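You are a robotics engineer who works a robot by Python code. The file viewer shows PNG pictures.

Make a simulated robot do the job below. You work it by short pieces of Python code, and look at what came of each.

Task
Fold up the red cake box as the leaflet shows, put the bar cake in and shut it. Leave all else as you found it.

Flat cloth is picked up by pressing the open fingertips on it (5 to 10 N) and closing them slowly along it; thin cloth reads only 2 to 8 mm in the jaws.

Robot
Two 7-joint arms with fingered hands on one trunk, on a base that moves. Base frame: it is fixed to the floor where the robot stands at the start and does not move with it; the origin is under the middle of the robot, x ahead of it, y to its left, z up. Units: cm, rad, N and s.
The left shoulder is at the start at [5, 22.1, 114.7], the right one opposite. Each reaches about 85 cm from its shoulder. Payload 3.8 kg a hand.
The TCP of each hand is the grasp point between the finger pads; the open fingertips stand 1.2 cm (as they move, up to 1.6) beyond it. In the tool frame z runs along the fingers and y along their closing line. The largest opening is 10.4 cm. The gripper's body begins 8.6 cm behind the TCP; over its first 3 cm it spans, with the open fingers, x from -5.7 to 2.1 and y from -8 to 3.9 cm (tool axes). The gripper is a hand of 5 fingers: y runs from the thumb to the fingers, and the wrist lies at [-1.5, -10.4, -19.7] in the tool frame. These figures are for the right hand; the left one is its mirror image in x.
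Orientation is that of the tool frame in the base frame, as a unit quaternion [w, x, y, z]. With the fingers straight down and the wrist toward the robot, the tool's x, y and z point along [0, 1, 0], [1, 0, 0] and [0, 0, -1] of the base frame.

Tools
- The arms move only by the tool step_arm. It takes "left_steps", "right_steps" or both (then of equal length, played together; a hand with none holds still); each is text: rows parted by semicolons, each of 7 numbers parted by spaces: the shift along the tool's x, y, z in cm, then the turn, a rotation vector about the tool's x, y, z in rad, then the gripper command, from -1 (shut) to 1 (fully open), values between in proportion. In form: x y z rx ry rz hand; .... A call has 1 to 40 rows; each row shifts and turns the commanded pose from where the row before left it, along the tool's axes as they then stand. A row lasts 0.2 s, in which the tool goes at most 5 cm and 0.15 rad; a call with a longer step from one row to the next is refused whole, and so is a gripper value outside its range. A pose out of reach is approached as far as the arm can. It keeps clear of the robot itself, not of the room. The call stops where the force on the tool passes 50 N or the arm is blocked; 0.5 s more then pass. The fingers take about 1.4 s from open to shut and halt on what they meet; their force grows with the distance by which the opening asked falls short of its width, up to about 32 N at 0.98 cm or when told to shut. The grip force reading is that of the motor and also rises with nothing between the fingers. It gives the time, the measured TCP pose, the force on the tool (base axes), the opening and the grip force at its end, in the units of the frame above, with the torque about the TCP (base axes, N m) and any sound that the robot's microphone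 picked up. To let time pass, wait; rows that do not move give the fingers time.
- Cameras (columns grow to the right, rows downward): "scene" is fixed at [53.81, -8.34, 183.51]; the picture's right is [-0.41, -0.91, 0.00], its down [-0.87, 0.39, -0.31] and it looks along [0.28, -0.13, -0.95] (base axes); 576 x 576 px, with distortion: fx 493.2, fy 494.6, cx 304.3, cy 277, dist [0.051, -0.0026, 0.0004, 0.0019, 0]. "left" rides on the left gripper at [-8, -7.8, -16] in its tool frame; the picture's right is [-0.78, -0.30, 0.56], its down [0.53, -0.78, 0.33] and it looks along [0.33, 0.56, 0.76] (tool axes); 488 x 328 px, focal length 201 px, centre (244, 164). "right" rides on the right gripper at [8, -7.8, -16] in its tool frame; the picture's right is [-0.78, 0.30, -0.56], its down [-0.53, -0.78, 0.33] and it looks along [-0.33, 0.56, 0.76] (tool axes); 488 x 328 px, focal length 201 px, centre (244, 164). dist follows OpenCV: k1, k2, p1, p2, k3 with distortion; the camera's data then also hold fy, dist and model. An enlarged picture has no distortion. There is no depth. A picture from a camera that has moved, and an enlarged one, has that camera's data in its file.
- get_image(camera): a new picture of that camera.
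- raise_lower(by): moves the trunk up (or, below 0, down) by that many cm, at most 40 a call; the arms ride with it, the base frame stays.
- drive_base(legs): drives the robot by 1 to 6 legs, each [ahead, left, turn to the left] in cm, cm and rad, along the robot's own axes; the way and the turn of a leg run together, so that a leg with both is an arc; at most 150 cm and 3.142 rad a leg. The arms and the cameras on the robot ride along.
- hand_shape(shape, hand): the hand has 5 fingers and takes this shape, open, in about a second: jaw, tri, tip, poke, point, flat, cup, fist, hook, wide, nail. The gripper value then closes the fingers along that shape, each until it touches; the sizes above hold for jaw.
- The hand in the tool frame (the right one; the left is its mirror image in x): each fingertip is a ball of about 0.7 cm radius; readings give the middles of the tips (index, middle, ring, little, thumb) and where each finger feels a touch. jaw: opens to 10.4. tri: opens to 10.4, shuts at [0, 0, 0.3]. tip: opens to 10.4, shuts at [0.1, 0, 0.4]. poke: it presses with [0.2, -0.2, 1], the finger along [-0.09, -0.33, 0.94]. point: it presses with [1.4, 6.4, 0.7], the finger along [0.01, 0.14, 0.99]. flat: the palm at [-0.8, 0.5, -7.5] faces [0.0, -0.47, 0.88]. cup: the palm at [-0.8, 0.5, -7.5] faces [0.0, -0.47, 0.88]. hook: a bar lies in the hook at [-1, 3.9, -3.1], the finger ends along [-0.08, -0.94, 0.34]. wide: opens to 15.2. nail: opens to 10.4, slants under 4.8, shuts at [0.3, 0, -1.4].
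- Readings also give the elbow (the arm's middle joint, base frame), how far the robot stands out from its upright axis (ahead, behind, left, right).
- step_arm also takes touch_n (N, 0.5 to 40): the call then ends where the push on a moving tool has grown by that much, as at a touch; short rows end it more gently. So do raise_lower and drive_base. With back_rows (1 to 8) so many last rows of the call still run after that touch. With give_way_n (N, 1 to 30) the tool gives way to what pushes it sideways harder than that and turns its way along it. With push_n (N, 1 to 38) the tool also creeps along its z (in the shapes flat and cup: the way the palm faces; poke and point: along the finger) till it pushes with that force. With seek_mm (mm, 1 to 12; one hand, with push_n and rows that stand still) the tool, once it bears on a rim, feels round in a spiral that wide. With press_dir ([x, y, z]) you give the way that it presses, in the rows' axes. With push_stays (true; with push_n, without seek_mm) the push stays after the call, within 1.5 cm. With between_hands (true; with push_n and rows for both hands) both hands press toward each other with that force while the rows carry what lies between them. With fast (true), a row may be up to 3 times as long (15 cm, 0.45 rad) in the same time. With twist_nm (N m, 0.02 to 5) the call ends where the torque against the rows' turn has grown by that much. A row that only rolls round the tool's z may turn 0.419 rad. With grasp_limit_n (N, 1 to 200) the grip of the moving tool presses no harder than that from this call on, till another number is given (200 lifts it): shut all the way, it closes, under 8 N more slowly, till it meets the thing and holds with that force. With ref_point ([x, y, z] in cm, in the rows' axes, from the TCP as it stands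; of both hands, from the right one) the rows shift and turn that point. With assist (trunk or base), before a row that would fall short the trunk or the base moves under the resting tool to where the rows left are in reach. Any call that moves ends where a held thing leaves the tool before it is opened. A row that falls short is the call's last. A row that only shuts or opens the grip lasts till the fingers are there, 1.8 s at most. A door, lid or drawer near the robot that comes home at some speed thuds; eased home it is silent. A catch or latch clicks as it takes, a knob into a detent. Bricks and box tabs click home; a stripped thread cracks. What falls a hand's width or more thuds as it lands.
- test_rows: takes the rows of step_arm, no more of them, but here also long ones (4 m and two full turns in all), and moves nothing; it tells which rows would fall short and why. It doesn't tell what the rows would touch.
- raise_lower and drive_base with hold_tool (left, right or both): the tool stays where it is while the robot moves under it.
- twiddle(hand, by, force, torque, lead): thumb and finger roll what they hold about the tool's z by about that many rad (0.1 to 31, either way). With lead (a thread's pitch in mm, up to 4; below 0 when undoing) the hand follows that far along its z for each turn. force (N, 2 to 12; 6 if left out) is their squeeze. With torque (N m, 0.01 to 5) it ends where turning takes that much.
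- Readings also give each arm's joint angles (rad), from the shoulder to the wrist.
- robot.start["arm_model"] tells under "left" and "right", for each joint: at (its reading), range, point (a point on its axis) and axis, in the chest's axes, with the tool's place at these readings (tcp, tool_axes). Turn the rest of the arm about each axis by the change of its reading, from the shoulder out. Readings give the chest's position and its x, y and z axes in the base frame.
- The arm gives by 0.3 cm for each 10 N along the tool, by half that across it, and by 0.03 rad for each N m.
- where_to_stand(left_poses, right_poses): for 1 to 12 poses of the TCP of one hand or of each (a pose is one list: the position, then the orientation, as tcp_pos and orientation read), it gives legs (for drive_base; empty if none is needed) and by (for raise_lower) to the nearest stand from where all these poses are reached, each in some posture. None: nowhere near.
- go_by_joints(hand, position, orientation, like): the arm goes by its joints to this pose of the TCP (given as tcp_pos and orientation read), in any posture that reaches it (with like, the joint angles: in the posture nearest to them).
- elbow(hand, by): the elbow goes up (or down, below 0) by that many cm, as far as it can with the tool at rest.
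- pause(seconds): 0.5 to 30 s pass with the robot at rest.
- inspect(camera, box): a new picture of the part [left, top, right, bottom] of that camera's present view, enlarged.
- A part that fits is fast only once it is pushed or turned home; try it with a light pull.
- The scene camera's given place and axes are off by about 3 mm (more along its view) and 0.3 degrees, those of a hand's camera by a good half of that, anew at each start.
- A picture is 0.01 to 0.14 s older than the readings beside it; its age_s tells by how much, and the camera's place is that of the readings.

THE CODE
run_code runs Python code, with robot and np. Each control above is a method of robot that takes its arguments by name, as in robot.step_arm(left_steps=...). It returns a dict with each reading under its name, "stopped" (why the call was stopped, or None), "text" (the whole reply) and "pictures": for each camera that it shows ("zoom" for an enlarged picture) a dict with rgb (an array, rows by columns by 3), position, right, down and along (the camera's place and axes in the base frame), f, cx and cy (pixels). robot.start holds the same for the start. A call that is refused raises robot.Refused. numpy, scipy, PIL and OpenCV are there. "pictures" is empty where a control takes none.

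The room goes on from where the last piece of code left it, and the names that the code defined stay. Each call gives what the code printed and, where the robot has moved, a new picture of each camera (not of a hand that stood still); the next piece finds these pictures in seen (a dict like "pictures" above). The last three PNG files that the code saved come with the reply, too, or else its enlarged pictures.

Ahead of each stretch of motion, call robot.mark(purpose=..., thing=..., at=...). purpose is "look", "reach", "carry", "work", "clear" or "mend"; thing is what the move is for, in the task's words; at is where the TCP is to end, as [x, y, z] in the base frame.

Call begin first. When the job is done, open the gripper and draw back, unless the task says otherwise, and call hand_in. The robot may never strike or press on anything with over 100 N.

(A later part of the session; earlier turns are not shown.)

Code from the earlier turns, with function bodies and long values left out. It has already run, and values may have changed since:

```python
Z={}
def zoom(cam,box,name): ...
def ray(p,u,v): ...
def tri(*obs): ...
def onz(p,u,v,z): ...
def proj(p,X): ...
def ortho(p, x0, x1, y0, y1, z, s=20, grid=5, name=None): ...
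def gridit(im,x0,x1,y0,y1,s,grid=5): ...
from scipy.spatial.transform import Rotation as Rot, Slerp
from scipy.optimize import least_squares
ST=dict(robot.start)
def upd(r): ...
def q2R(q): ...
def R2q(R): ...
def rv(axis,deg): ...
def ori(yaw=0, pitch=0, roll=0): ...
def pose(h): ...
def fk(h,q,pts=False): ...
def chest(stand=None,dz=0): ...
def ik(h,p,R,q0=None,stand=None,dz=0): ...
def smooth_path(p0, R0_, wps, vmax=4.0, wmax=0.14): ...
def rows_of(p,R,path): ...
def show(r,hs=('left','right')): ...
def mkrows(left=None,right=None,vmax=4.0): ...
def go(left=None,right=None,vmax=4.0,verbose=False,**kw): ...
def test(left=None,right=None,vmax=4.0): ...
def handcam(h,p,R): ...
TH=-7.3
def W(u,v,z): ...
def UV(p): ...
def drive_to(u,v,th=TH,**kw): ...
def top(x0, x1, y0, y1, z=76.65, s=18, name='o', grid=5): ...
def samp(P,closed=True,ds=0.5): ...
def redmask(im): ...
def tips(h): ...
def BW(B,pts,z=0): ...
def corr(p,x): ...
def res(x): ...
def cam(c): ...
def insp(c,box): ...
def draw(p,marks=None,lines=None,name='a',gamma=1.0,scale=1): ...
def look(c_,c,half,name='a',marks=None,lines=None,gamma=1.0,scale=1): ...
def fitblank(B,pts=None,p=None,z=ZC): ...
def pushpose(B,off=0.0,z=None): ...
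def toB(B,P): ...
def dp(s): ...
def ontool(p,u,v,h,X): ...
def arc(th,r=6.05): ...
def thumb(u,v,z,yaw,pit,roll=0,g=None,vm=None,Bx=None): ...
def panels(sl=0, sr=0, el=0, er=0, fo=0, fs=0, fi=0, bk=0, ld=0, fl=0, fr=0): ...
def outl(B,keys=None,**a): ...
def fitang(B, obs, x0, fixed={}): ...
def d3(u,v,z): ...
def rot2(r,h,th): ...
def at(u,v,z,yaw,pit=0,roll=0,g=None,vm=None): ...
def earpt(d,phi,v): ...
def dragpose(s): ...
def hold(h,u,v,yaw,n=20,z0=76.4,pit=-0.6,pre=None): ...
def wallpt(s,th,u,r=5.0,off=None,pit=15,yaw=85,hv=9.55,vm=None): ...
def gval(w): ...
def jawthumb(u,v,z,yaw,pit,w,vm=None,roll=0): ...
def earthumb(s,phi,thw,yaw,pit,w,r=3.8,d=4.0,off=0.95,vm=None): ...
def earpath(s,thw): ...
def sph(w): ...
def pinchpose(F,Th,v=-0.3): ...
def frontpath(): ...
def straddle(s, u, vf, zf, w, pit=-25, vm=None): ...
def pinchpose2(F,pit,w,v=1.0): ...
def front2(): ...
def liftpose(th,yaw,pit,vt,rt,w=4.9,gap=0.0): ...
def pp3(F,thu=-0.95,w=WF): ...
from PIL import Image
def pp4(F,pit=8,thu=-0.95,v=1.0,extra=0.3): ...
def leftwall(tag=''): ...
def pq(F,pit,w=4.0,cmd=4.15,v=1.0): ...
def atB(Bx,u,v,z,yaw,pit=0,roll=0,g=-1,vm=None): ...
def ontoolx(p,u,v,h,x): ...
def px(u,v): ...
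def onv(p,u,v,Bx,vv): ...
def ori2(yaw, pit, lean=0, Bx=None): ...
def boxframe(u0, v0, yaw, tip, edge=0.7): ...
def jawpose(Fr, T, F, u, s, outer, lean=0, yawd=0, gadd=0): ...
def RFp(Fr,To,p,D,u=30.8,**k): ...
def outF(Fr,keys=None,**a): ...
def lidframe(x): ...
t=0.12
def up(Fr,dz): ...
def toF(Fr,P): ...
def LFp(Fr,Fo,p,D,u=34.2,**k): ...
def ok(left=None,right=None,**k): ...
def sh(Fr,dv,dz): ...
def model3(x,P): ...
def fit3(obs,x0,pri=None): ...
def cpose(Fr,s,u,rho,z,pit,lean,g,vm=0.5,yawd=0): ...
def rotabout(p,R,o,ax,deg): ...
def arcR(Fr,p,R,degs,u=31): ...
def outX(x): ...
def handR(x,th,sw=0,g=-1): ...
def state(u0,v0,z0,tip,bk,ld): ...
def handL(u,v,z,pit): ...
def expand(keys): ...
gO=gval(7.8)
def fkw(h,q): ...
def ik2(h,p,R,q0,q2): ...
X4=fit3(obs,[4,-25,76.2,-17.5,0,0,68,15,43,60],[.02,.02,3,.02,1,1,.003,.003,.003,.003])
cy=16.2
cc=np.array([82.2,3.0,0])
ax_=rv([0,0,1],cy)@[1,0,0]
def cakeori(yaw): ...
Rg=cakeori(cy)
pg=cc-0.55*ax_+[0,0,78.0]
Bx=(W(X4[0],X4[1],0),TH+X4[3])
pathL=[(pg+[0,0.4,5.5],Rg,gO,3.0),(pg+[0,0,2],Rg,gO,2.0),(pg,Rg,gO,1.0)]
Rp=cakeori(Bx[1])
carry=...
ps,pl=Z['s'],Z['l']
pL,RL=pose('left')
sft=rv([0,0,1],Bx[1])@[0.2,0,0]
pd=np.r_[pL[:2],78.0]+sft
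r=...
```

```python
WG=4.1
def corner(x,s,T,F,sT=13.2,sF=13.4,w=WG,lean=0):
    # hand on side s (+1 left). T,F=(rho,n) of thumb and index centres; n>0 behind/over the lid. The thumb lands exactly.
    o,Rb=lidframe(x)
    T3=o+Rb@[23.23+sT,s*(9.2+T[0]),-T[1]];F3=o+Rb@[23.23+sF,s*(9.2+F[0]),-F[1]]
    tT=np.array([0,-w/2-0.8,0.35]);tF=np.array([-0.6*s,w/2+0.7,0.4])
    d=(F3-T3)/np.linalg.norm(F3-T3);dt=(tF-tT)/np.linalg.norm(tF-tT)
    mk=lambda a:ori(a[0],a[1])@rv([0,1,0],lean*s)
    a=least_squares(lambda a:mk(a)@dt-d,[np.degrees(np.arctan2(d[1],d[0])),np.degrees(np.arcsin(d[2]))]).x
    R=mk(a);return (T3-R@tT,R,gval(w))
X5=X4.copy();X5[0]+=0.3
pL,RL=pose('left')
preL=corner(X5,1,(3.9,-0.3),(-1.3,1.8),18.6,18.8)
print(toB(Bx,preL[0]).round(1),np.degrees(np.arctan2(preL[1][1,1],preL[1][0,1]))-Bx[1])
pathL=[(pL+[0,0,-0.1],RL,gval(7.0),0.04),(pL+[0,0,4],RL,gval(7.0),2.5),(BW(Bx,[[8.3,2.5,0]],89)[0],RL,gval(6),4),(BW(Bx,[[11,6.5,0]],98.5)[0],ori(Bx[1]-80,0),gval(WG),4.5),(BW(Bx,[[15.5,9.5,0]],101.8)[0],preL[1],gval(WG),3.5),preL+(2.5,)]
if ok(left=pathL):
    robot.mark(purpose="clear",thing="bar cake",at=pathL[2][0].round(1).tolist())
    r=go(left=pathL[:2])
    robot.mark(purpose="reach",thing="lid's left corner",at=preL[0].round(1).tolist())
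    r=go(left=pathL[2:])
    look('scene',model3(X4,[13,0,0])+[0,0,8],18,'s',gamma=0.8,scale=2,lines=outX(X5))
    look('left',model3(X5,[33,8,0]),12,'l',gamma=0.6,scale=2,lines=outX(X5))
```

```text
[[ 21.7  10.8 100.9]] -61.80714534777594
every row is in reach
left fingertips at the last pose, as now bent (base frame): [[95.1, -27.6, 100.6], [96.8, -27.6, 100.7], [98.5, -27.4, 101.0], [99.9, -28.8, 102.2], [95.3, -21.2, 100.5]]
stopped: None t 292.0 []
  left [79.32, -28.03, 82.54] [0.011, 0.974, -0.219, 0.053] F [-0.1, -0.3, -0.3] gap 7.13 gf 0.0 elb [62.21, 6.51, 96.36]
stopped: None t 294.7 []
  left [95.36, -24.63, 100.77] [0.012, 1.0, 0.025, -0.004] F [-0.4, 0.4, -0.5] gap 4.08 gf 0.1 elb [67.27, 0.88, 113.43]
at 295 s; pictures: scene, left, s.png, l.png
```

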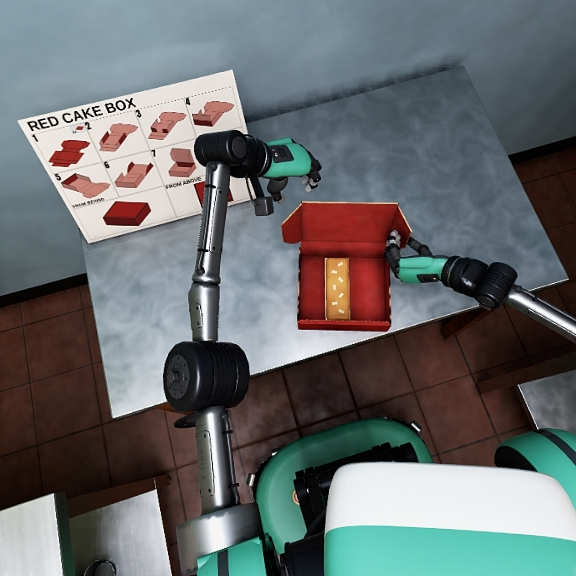

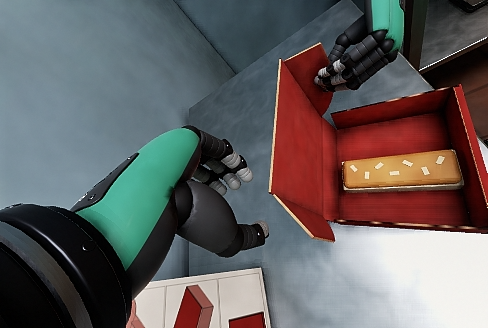

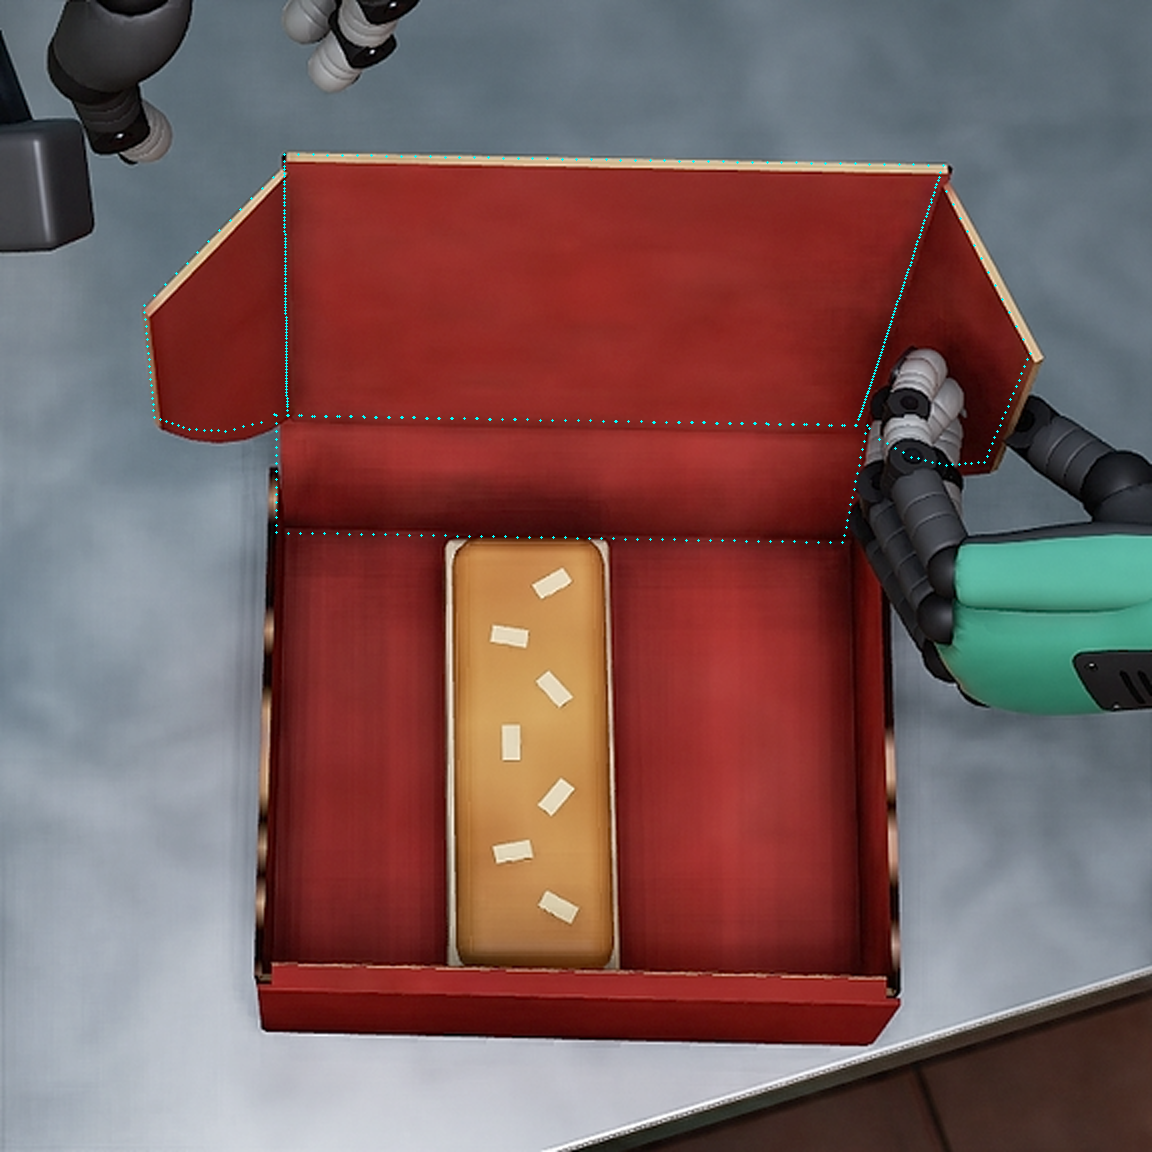

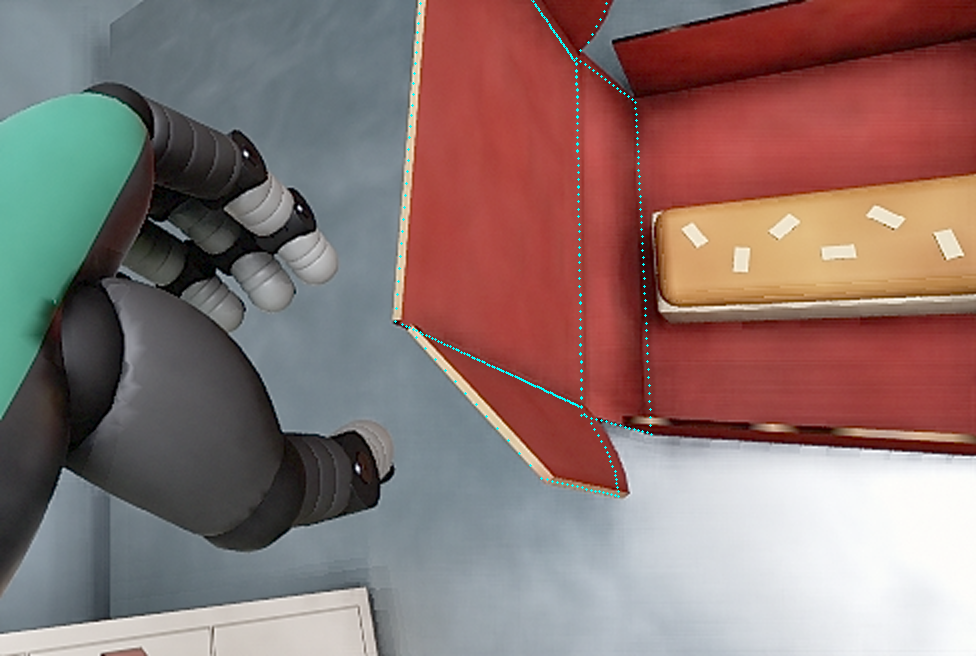

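```python
pathL=[corner(X5,1,(3.85,-0.6),(-1.3,1.55),15.0,15.2)+(2.0,),corner(X5,1,(3.75,-0.8),(-1.4,1.35),13.4,13.6)+(1.0,),corner(X5,1,(3.6,-1.3),(-1.5,0.85))+(0.4,)]
pR,RR=pose('right');F5=lidframe(X5)
preR=corner(X5,-1,(4.0,-0.3),(-1.2,1.9),18.6,18.8)
def slerp(R0_,R1_,f): return R0_@Rot.from_rotvec(Rot.from_matrix(R0_.T@R1_).as_rotvec()*f).as_matrix()
LP=lambda s_,rho,n:F5[0]+F5[1]@[23.23+s_,-(9.2+rho),-n]
gW=gval(WG)
pathR=[(pR+RR@[0,0,-0.3],RR,gW,0.11),(pR+RR@[0,-0.7,-4.8],RR,gW,2.4),(LP(14.5,3.5,-8.0),slerp(RR,preR[1],0.3),gW,3),(LP(19.8,2.5,-4.0),slerp(RR,preR[1],0.7),gW,3),preR+(2.2,)]
if ok(left=pathL) and ok(right=pathR+[corner(X5,-1,(3.6,-1.3),(-1.5,0.85))]):
    robot.mark(purpose="reach",thing="lid's left corner",at=pathL[-1][0].round(1).tolist())
    r=go(left=pathL);print(r.get('left_touch'));print(toF(F5,tips('left')))
    robot.mark(purpose="reach",thing="lid's right corner",at=preR[0].round(1).tolist())
    r=go(right=pathR);print(r.get('left_touch'),r.get('right_touch'));print(toF(F5,tips('right')))
    look('scene',model3(X4,[13,0,0])+[0,0,8],18,'s',gamma=0.8,scale=2,lines=outX(X5))
    look('left',model3(X5,[31,4,0]),14,'l',gamma=0.6,scale=2,lines=outX(X5))
    look('right',model3(X5,[33,-7,0]),12,'r',gamma=0.8,scale=2,lines=outX(X5))
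```

```text
every row is in reach
left fingertips at the last pose, as now bent (base frame): [[94.0, -27.3, 95.4], [95.7, -27.2, 95.4], [97.4, -27.1, 95.8], [98.8, -27.2, 97.1], [94.2, -21.6, 95.4]]
every row is in reach
right fingertips at the last pose, as now bent (base frame): [[85.7, -42.3, 95.4], [86.2, -43.8, 95.7], [87.1, -45.2, 95.8], [88.3, -46.3, 97.0], [84.8, -43.6, 95.6]]
stopped: None t 296.3 []
  left [94.34, -24.47, 95.73] [0.009, 0.999, 0.034, 0.001] F [0.4, 0.2, -0.5] gap 4.08 gf 0.0 elb [67.66, 3.01, 108.91]
None
[[36.74  7.83 -0.98]
 [36.79  8.63 -2.51]
 [37.42  9.33 -3.96]
 [38.75  9.94 -5.18]
 [36.57 13.04  1.29]]
stopped: None t 300.6 []
  right [86.74, -44.03, 101.15] [0.003, 0.455, 0.89, 0.005] F [0.1, 0.1, 0.6] gap 3.99 gf 0.1 elb [51.17, -57.53, 104.4]
None None
[[ 42.23  -7.89  -1.98]
 [ 42.31  -8.5   -3.51]
 [ 42.83  -9.39  -4.85]
 [ 44.13  -9.93  -6.25]
 [ 42.08 -13.03   0.18]]
at 301 s; pictures: scene, right, left, s.png, l.png, r.png
```

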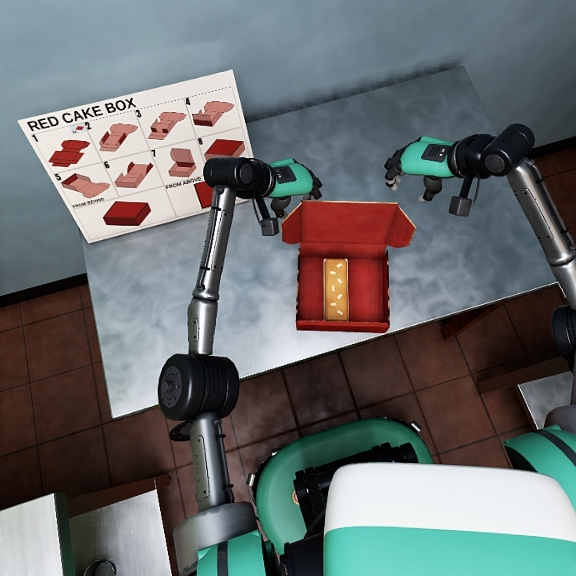

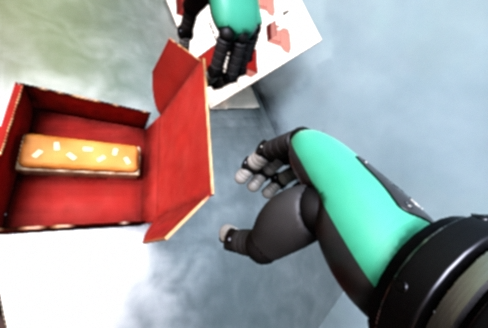

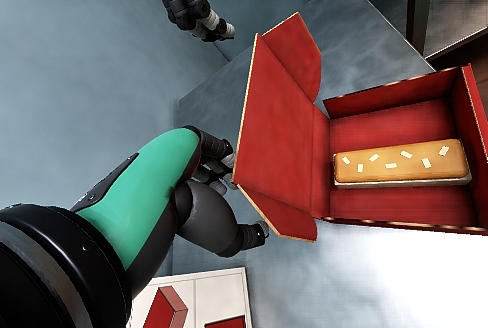

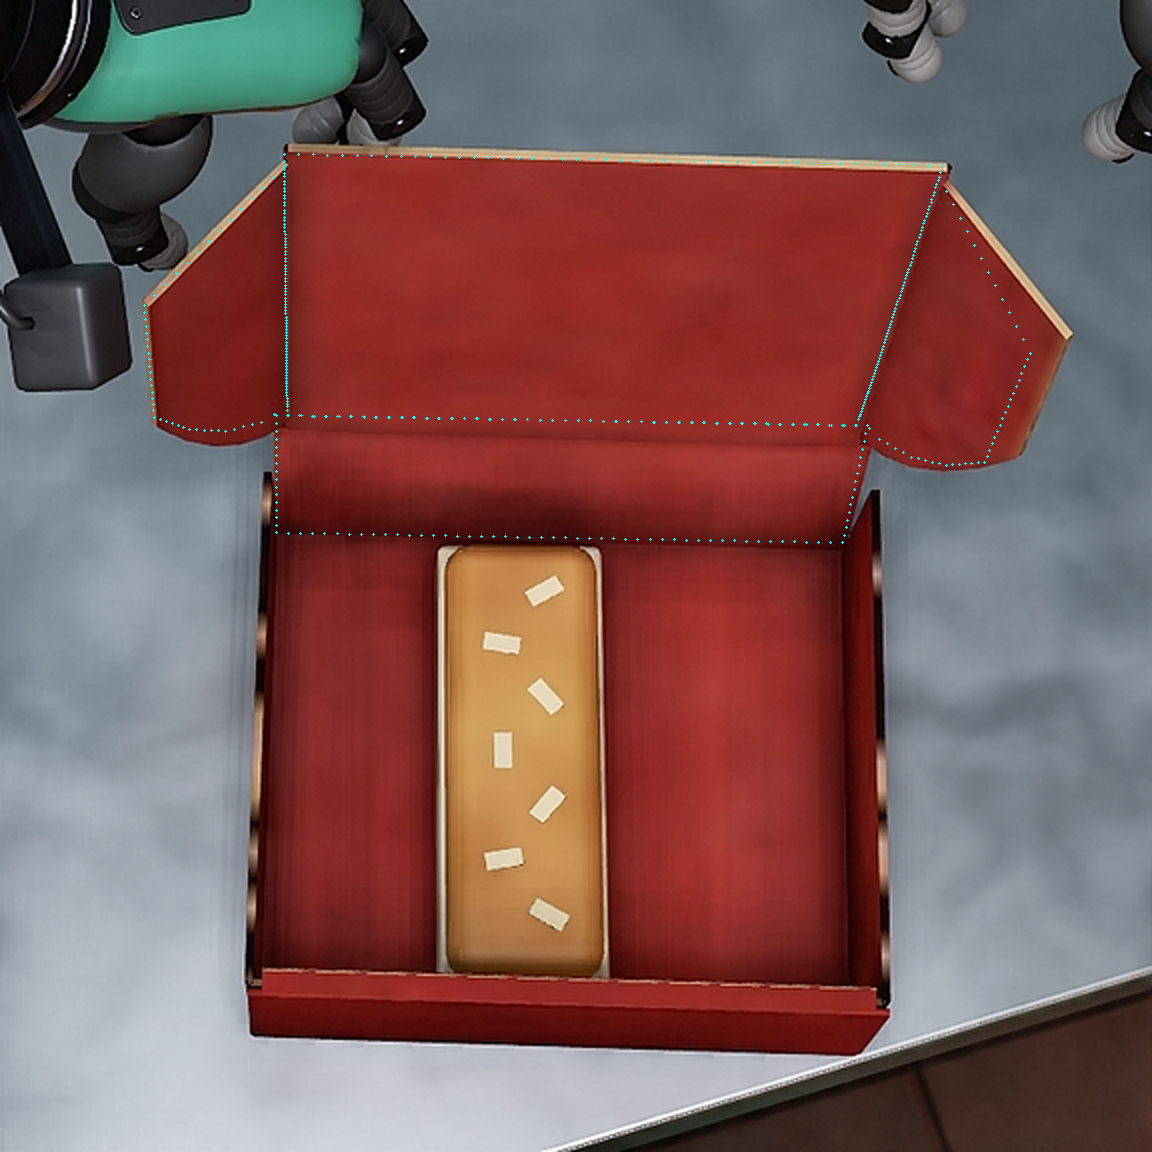

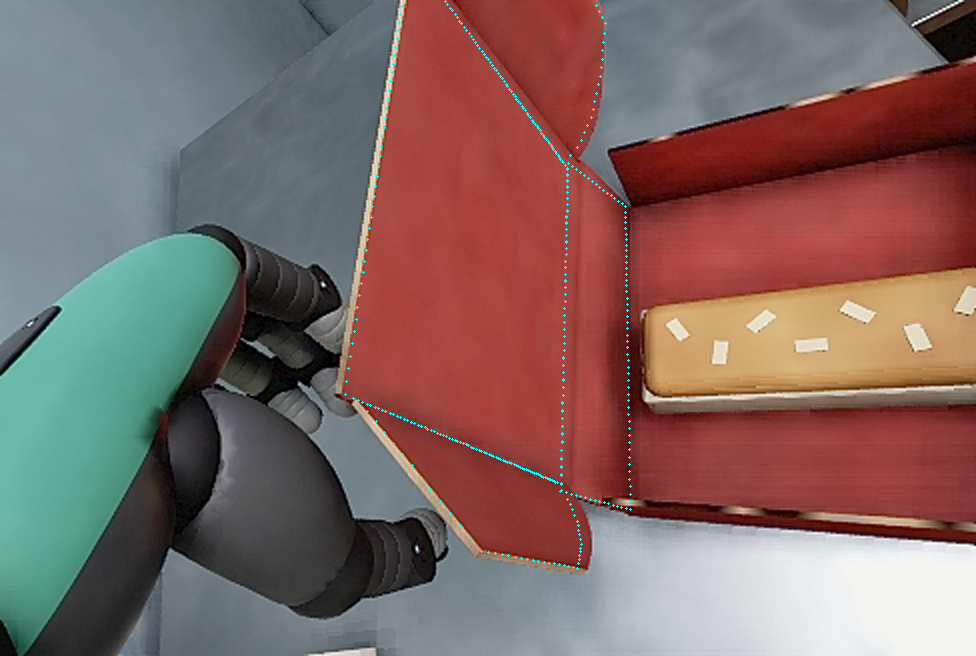

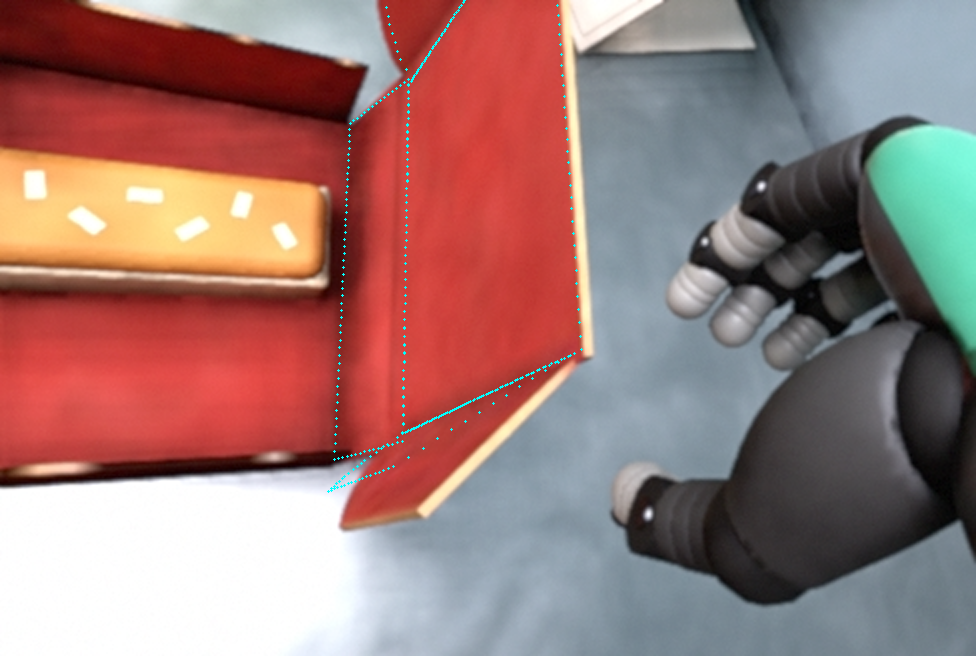

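```python
ps,pl,pr=Z['s'],Z['l'],Z['r']
obs=[(ps,(287,149),(39.35,9.2,0),1),(ps,(948,168),(39.35,-9.2,0),1),(ps,(148,303),(36.62,14.36,0),1),(ps,(155,424),(29.65,14.36,0),1),(ps,(1069,335),(36.62,-14.36,0),1),(ps,(1023,453),(29.65,-14.36,0),1),(ps,(268,473),(16.9,9.6,6.05),1),(ps,(876,491),(16.9,-9.55,6.05),1),(ps,(248,990),(-0.1,9.7,6.15),1),(ps,(889,1011),(-0.1,-9.7,6.15),1),(ps,(251,1034),(-0.15,9.7,-0.05),1),(ps,(859,1054),(-0.15,-9.7,-0.05),1),(ps,(843,548),(17.0,-9.4,t),1),
(pl,(341,394),(39.35,9.2,0),1),(pl,(479,554),(36.62,14.36,0),1),(pl,(587,571),(29.65,14.36,0),1),(pl,(609,152),(16.9,-9.4,6.05),1),(pl,(613,503),(16.9,9.6,6.05),1),(pl,(632,205),(17.0,-9.4,t),1),
(pr,(587,356),(39.35,-9.2,0),.5),(pr,(423,514),(36.62,-14.36,0),.5),(pr,(342,527),(29.65,-14.36,0),.5),(pr,(366,68),(16.9,9.45,6.05),.5)]
X6=fit3(obs,[3.7,-24.9,76.22,-18.3,0,0,75,10,41,43],[.02,.02,1,.02,1,1,.003,.003,.003,.003])
F6=lidframe(X6);print(toF(F6,tips('left'))[[0,4]],toF(F6,tips('right'))[[0,4]])
def st(bk,ld,x=None):
    x=(X6 if x is None else x).copy();x[6],x[7]=bk,ld;return x
seq=[(X6[6],X6[7],(3.6,-1.3),(-1.5,0.85)),(76,14,(2.4,-2.1),(-2.4,0.85)),(77,19,(1.4,-2.7),(-2.9,0.85)),(79,25,(0.75,-3.0),(-3.3,0.85)),(83,31,(0.62,-3.0),(-3.4,0.85)),(88,40,(0.62,-3.0),(-3.4,0.85)),(90,52,(0.62,-3.0),(-3.4,0.85)),(90,64,(0.8,-3.0),(-3.3,0.85)),(90,74,(1.7,-2.7),(-2.6,0.85)),(90,90,(1.9,-2.5),(-2.6,0.85))]
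CL=[corner(st(a,b),1,T,F) for a,b,T,F in seq];CR=[corner(st(a,b),-1,T,F) for a,b,T,F in seq]
test(left=[CL[0]]+CL,right=[corner(X6,-1,(3.9,-0.6),(-1.3,1.5),15,15.2)]+CR,vmax=4.5)
qr=np.array(ST['right_joint angles']);ql=np.array(ST['left_joint angles'])
for a,b in zip(CL,CR):
    o=ik('right',b[0],b[1],qr);qr=o[0];o2=ik('left',a[0],a[1],ql);ql=o2[0]
    print('R',UV(b[0]).round(1),'wrist',UV(b[0]+b[1]@[-1.5,-10.4,-19.7]).round(0),'cam',UV(b[0]+b[1]@[8,-7.8,-16]).round(0),'elb',UV(o[2]).round(0),o[3],'| L cam',UV(a[0]+a[1]@[-8,-7.8,-16]).round(0),'elb',UV(o2[2]).round(0),o2[3])
```

```text
[ 3.780e+00 -2.482e+01  7.626e+01 -1.843e+01  1.000e-02 -2.000e-02
  7.864e+01  4.300e+00  4.119e+01  4.250e+01] res [-0.06  0.05 -0.08  0.01 -0.12 -0.   -0.07  0.02  0.03 -0.13 -0.04 -0.06
  0.12  0.06 -0.19  0.01  0.07  0.1  -0.02  0.02  0.07  0.13 -0.07  0.04
 -0.18  0.15  0.   -0.07 -0.02 -0.13 -0.02 -0.09 -0.04  0.   -0.34 -0.42
 -0.03  0.07 -0.14 -0.09 -0.07 -0.09 -0.09 -0.06 -0.03 -0.03]
[[36.69  7.92 -1.22]
 [36.38 13.1   1.09]] [[ 42.22  -7.82  -2.  ]
 [ 41.99 -12.98   0.1 ]]
every row is in reach
left fingertips at the last pose, as now bent (base frame): [[77.7, -20.9, 83.1], [79.3, -21.5, 83.1], [81.0, -21.9, 83.5], [82.5, -21.8, 84.6], [79.9, -16.9, 79.8]]
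right fingertips at the last pose, as now bent (base frame): [[71.9, -32.7, 83.1], [73.3, -33.5, 83.1], [74.6, -34.6, 83.4], [75.6, -35.8, 84.5], [70.1, -36.9, 79.7]]
R [ 19.6 -40.9  95.8] wrist [ 13. -49. 116.] cam [  8. -40. 112.] elb [-16. -65. 109.] 0.84 | L cam [ 17. -15. 112.] elb [ -4.   5. 112.] 0.53
R [ 18.1 -39.5  95.8] wrist [ 10. -47. 115.] cam [  7. -38. 111.] elb [-17. -66. 110.] 0.68 | L cam [ 14. -16. 111.] elb [ -4.   9. 110.] 0.69
R [ 16.6 -38.2  95.7] wrist [  6. -45. 114.] cam [  5. -35. 111.] elb [-19. -66. 110.] 0.52 | L cam [ 11. -17. 111.] elb [ -6.  12. 108.] 0.82
R [ 14.7 -37.1  95.3] wrist [  2. -44. 112.] cam [  1. -34. 109.] elb [-21. -67. 109.] 0.36 | L cam [  7. -16. 109.] elb [ -8.  15. 105.] 0.92
R [ 12.3 -36.1  94.4] wrist [ -2. -44. 110.] cam [ -2. -34. 107.] elb [-24. -69. 109.] 0.22 | L cam [  4. -14. 107.] elb [-10.  18. 102.] 0.78
R [  9.3 -35.2  92.5] wrist [ -6. -45. 105.] cam [ -7. -35. 103.] elb [-28. -69. 110.] 0.12 | L cam [  1. -10. 103.] elb [-15.  19.  98.] 0.66
R [  7.1 -34.5  90. ] wrist [ -8. -47. 100.] cam [-10. -37.  99.] elb [-30. -69. 109.] 0.14 | L cam [-0. -7. 99.] elb [-19.  18.  93.] 0.69
R [  5.8 -34.2  87.5] wrist [ -8. -49.  96.] cam [-11. -40.  95.] elb [-33. -69. 105.] 0.25 | L cam [ 0. -4. 95.] elb [-21.  14.  91.] 0.82
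R [  5.  -34.7  85.5] wrist [ -6. -52.  94.] cam [-11. -43.  93.] elb [-30. -69. 108.] 0.38 | L cam [ 3. -1. 93.] elb [-19.  15.  92.] 0.78
R [  4.8 -34.7  81.9] wrist [ -2. -54.  91.] cam [ -9. -46.  90.] elb [-27. -68. 106.] 0.6 | L cam [ 6. -0. 90.] elb [-15.  12.  94.] 0.6
at 301 s; pictures: scene
```

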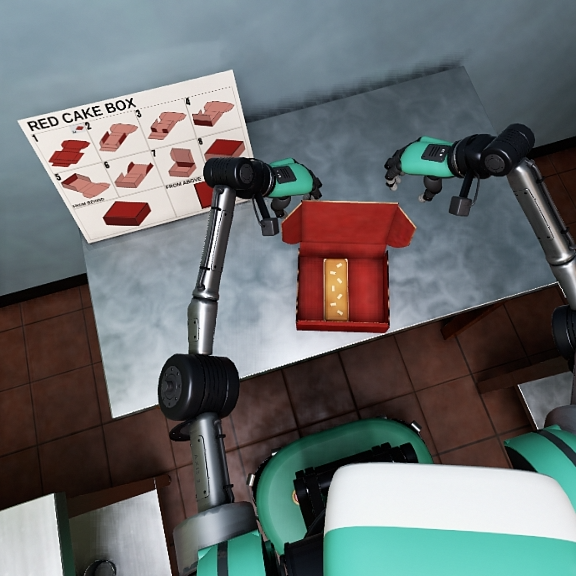

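```python
full=cam('scene')
for z in (76,88,100): print(z,[UV(onz(full,u,v,z)).round(1) for u,v in ((517,385),(533,430),(575,372),(575,440))])
p=insp('scene',[456,330,576,450]);draw(p,None,None,'s',0.7,1)
for k,v in Z.items():
    pass
c=robot.start['pictures']['scene'];Image.fromarray(c['rgb']).resize((1152,1152)).save('start.png')
print(UV(ST['right_elbow']))
```

```text
76 [array([-17.8, -56.9,  76. ]), array([-26.9, -56.2,  76. ]), array([-18.7, -69.7,  76. ]), array([-31. , -63.4,  76. ])]
88 [array([-17.6, -51.7,  88. ]), array([-25.7, -51.1,  88. ]), array([-18.3, -63. ,  88. ]), array([-29.3, -57.5,  88. ])]
100 [array([-17.3, -46.6, 100. ]), array([-24.4, -46. , 100. ]), array([-18. , -56.4, 100. ]), array([-27.6, -51.5, 100. ])]
[-12.26005042 -59.57067201 104.4       ]
at 301 s; pictures: s.png, start.png
```

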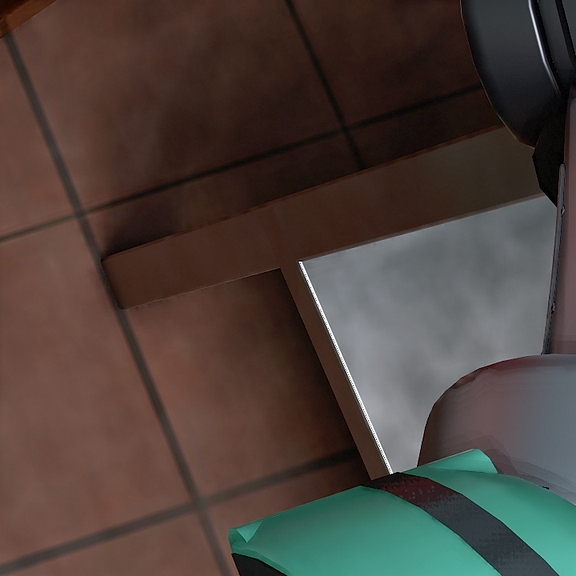

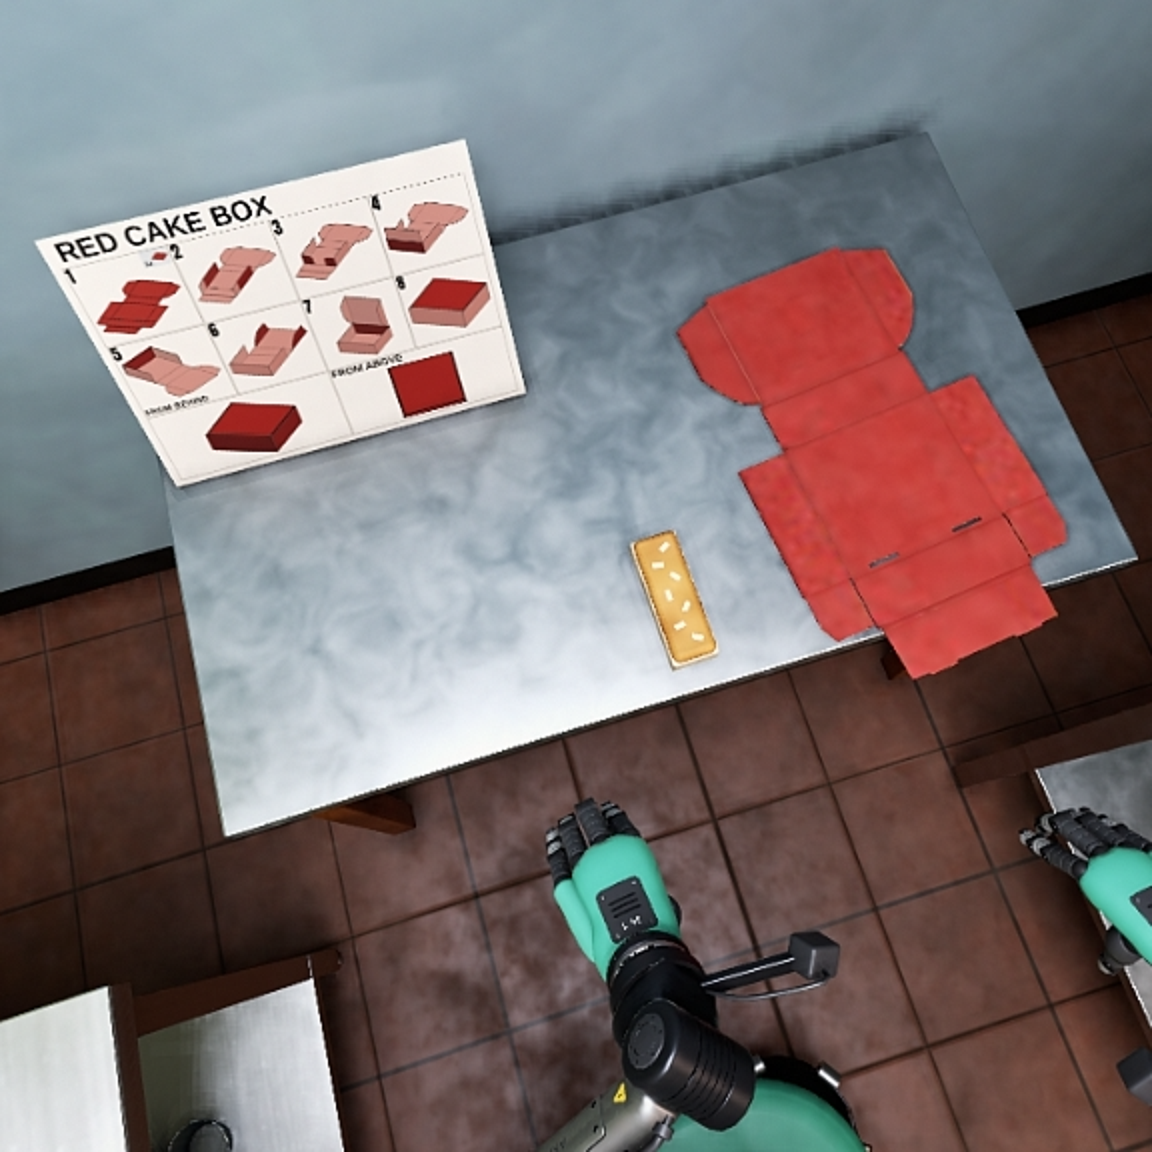

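```python
def both(seq,ns,x=None,dl=0,dr=0):
    L,R=[],[]
    for a,b,n in zip(seq[:-1],seq[1:],ns):
        for i in range(1,n+1):
            f=i/n;m=lambda k:np.array(a[k],float)*(1-f)+np.array(b[k],float)*f
            xx=st(m(0),m(1),x);T,F=m(2),m(3)
            L.append(corner(xx,1,T+[dl,0],F+[dl,0])+(5,));R.append(corner(xx,-1,T+[dr,0],F+[dr,0])+(5,))
    return L,R
pathR=[corner(X6,-1,(3.95,-0.5),(-1.2,1.75),15.2,15.4)+(2.0,),corner(X6,-1,(3.85,-0.8),(-1.3,1.5),13.5,13.7)+(1.0,),corner(X6,-1,(3.7,-1.15),(-1.4,1.1))+(0.5,)]
sq=[(X6[6],X6[7],(3.7,-1.15),(-1.4,1.1)),(79,10,(2.5,-2.0),(-2.3,1.0)),(80,17,(1.5,-2.7),(-2.9,0.9)),(81,25,(0.85,-3.0),(-3.3,0.85))]
L_,R_=both(sq,[3,3,3])
if ok(right=pathR):
    robot.mark(purpose="reach",thing="lid's right corner",at=pathR[-1][0].round(1).tolist())
    r=go(right=pathR)
    if ok(left=L_,right=R_):
        robot.mark(purpose="work",thing="lid, press its flaps in and start shutting it",at=R_[-1][0].round(1).tolist())
        r=go(left=L_,right=R_);print(r.get('left_touch'),r.get('right_touch'),UV(r['right_elbow']))
    xe=st(81,25);xe[8:]=90;Fe=lidframe(xe);print(toF(Fe,tips('left'))[[0,4]],toF(Fe,tips('right'))[[0,4]])
    look('scene',model3(X6,[11,0,0])+[0,0,10],17,'s',gamma=0.7,scale=2)
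    look('left',model3(xe,[29,5,0]),13,'l',gamma=0.6,scale=2)
    look('right',model3(xe,[29,-5,0]),13,'r',gamma=0.7,scale=2)
```

```text
every row is in reach
right fingertips at the last pose, as now bent (base frame): [[87.0, -41.3, 95.3], [87.9, -42.6, 95.3], [88.9, -44.0, 95.7], [89.9, -45.1, 96.9], [82.7, -45.0, 95.4]]
stopped: None t 302.6 []
  right [85.22, -43.31, 95.83] [0.0, 0.469, 0.883, -0.001] F [0.4, -0.6, -0.3] gap 3.99 gf 0.1 elb [48.41, -58.23, 101.85]
every row is in reach
left fingertips at the last pose, as now bent (base frame): [[87.7, -26.4, 95.3], [89.3, -25.7, 95.3], [90.9, -25.1, 95.7], [92.1, -24.5, 97.1], [86.2, -21.1, 94.1]]
right fingertips at the last pose, as now bent (base frame): [[82.4, -37.1, 95.2], [83.0, -38.6, 95.3], [83.4, -40.3, 95.7], [83.7, -41.7, 96.9], [77.3, -39.3, 94.1]]
stopped: None t 304.9 []
  left [87.33, -23.71, 95.12] [0.114, 0.975, 0.19, 0.026] F [0.0, 1.1, -0.1] gap 4.06 gf 0.1 elb [63.3, 13.5, 99.4]
  right [80.0, -38.52, 95.15] [0.072, 0.593, 0.797, 0.092] F [-0.5, -0.6, 0.5] gap 4.14 gf 0.2 elb [40.53, -60.51, 99.56]
[None, None, None, None, [-0.65, -3.0, 0.53]] [None, None, None, None, [0.64, -3.01, 0.46]] [-22.43515475 -63.87848488  99.56      ]
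[[36.6   5.88 -0.87]
 [36.44 10.    3.05]] [[ 36.72  -6.16  -0.67]
 [ 36.56 -10.25   3.11]]
at 305 s; pictures: scene, right, left, s.png, l.png, r.png
```

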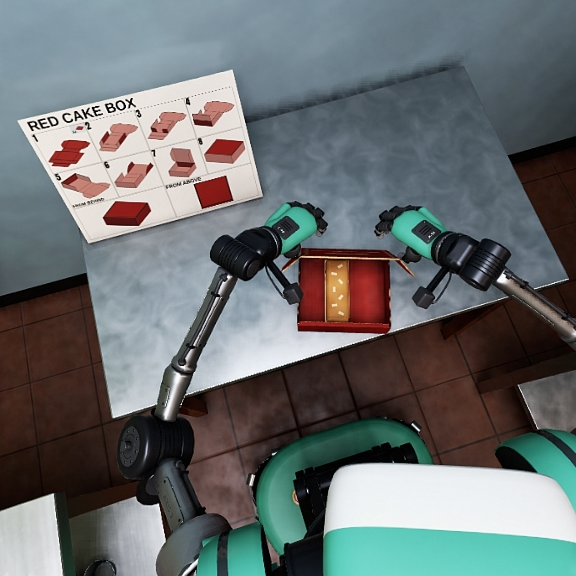

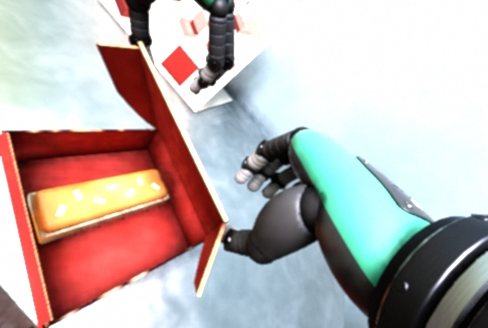

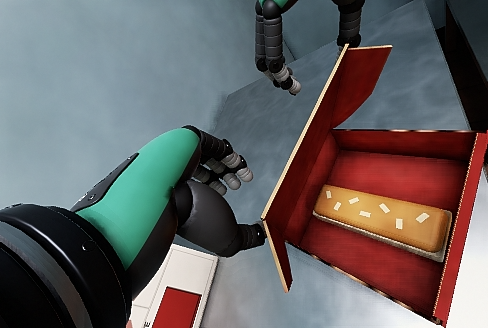

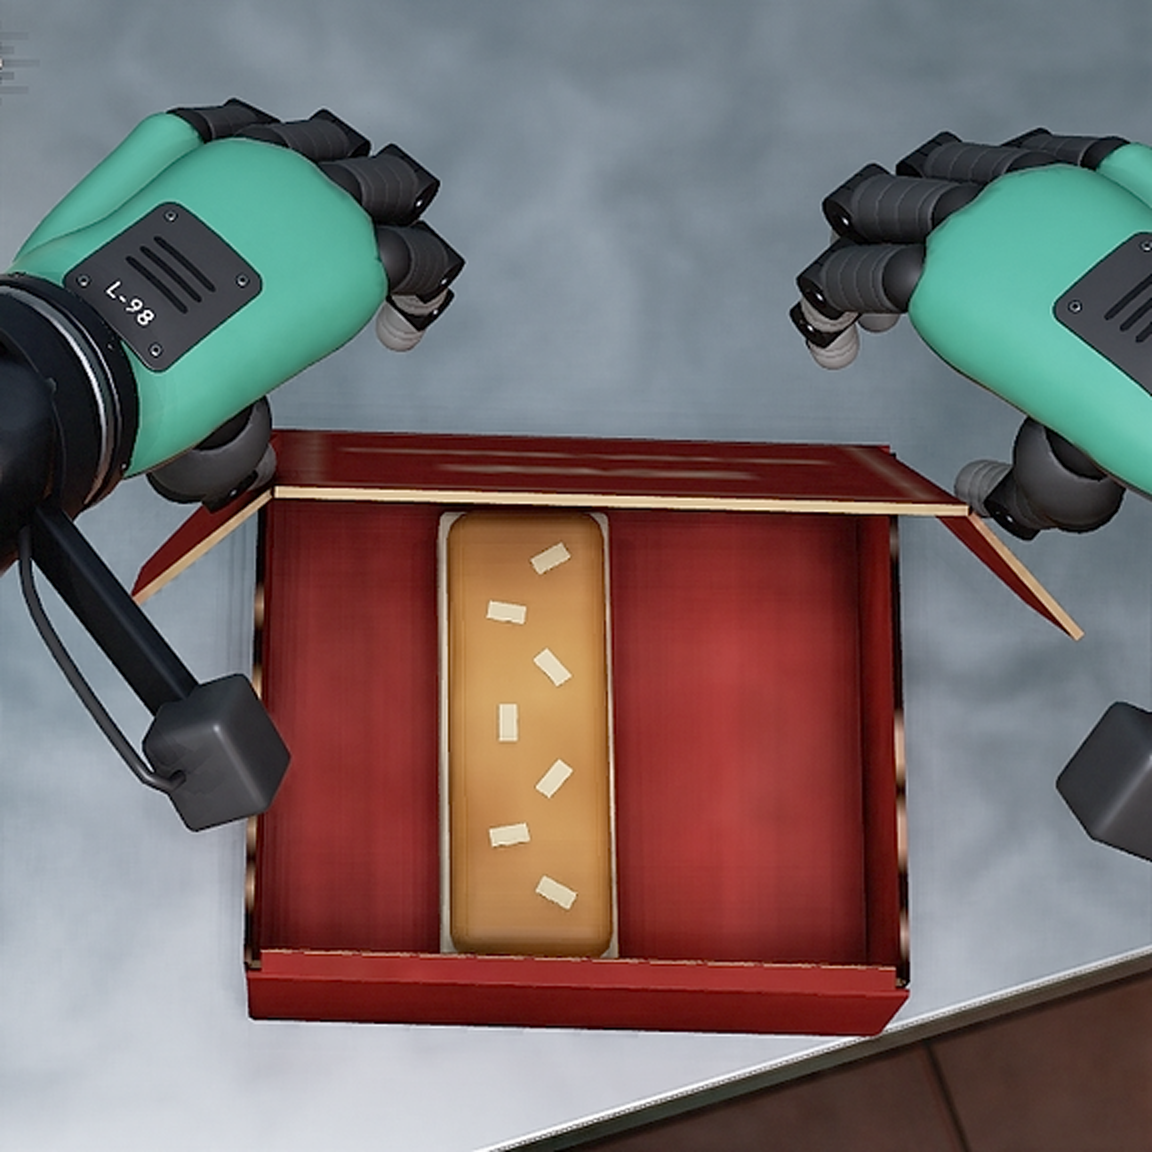

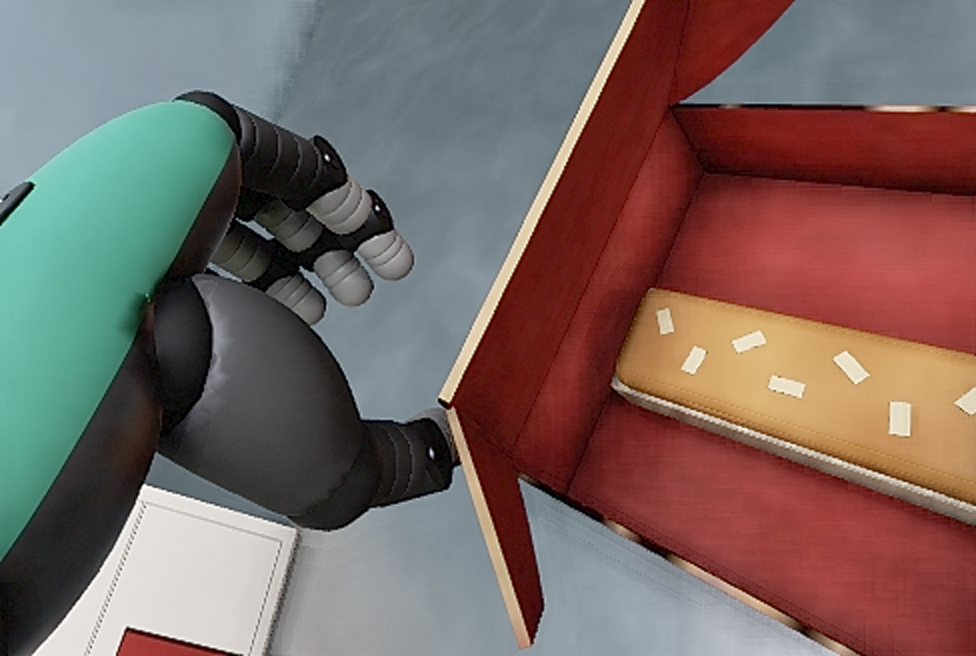

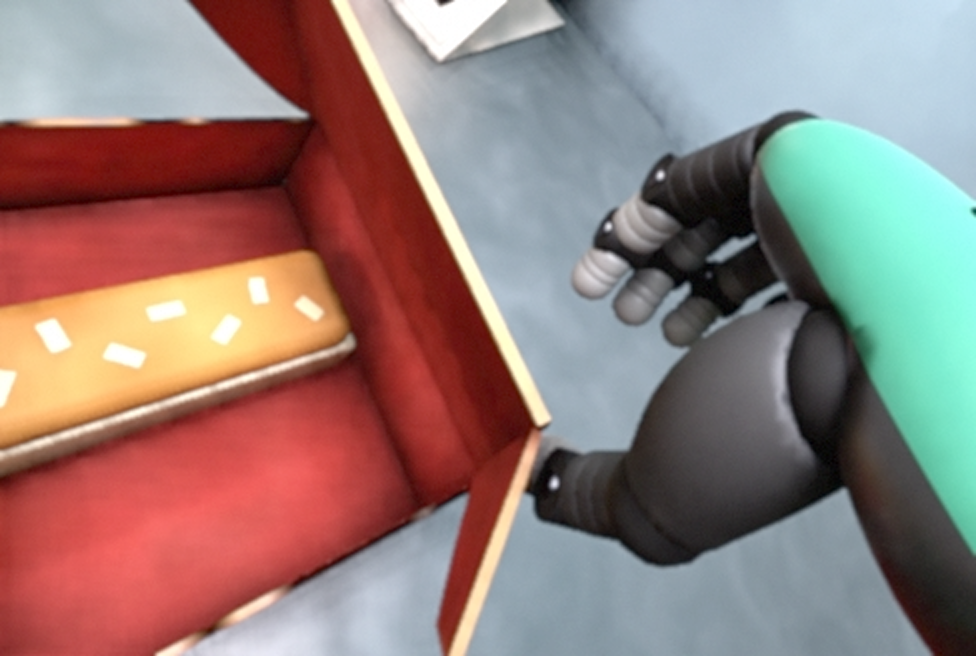

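```python
ps,pl,pr=Z['s'],Z['l'],Z['r']
obs=[(ps,(274,491),(39.35,9.2,0),1),(ps,(969,510),(39.35,-9.2,0),1),(ps,(136,598),(36.62,14.36,0),1),(ps,(1079,636),(36.62,-14.36,0),1),(ps,(246,972),(-0.1,9.7,6.15),1),(ps,(908,991),(-0.1,-9.7,6.15),1),(ps,(250,1017),(-0.15,9.7,-0.05),1),(ps,(878,1035),(-0.15,-9.7,-0.05),1),(ps,(889,446),(23.23,-9.55,-0.15),1),
(pl,(446,402),(39.35,9.2,0),1),(pl,(526,646),(36.62,14.36,0),1),(pl,(542,606),(29.65,14.36,0.1),1),(pl,(672,108),(16.9,-9.4,6.05),1),(pl,(519,477),(16.9,9.6,6.05),1),(pl,(704,173),(17.0,-9.4,t),1),
(pr,(543,424),(39.35,-9.2,0),.5),(pr,(438,624),(29.65,-14.36,0.1),.5),(pr,(311,122),(16.9,9.45,6.05),.5)]
X7=fit3(obs,[3.7,-24.9,76.24,-18.3,0,0,89,24,43,48],[.02,.02,1,.02,1,1,.003,.003,.003,.003])
F7=lidframe(X7);print(toF(F7,tips('left'))[[0,4]],toF(F7,tips('right'))[[0,4]])
print(ST['left_ft_force'],ST['right_ft_force'],ST['left_torque'],ST['right_torque'])
draw(ps,None,outX(X7),'s',0.7,2);draw(pl,None,outX(X7),'l',0.6,2);draw(pr,None,outX(X7),'r',0.7,2)
```

```text
[ 3.490e+00 -2.506e+01  7.623e+01 -1.831e+01  1.000e-02 -1.000e-02
  9.015e+01  2.682e+01  4.169e+01  4.509e+01] res [ 0.03 -0.02  0.02 -0.05 -0.07  0.06 -0.03 -0.09  0.14  0.11  0.03  0.07
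  0.1   0.13 -0.07  0.1  -0.02 -0.06 -0.01  0.09 -0.02  0.06  0.05  0.07
 -0.06  0.13 -0.35 -0.4   0.16  0.1  -0.01 -0.01 -0.07 -0.05  0.13  0.01]
[[35.61  6.17 -4.43]
 [36.2  10.3  -0.56]] [[35.78 -5.87 -4.24]
 [36.35 -9.96 -0.49]]
[0.0, 1.1, -0.1] [-0.5, -0.6, 0.5] [0.01, 0.01, -0.01] [-0.01, 0.01, 0.01]
at 305 s; pictures: s.png, l.png, r.png
```

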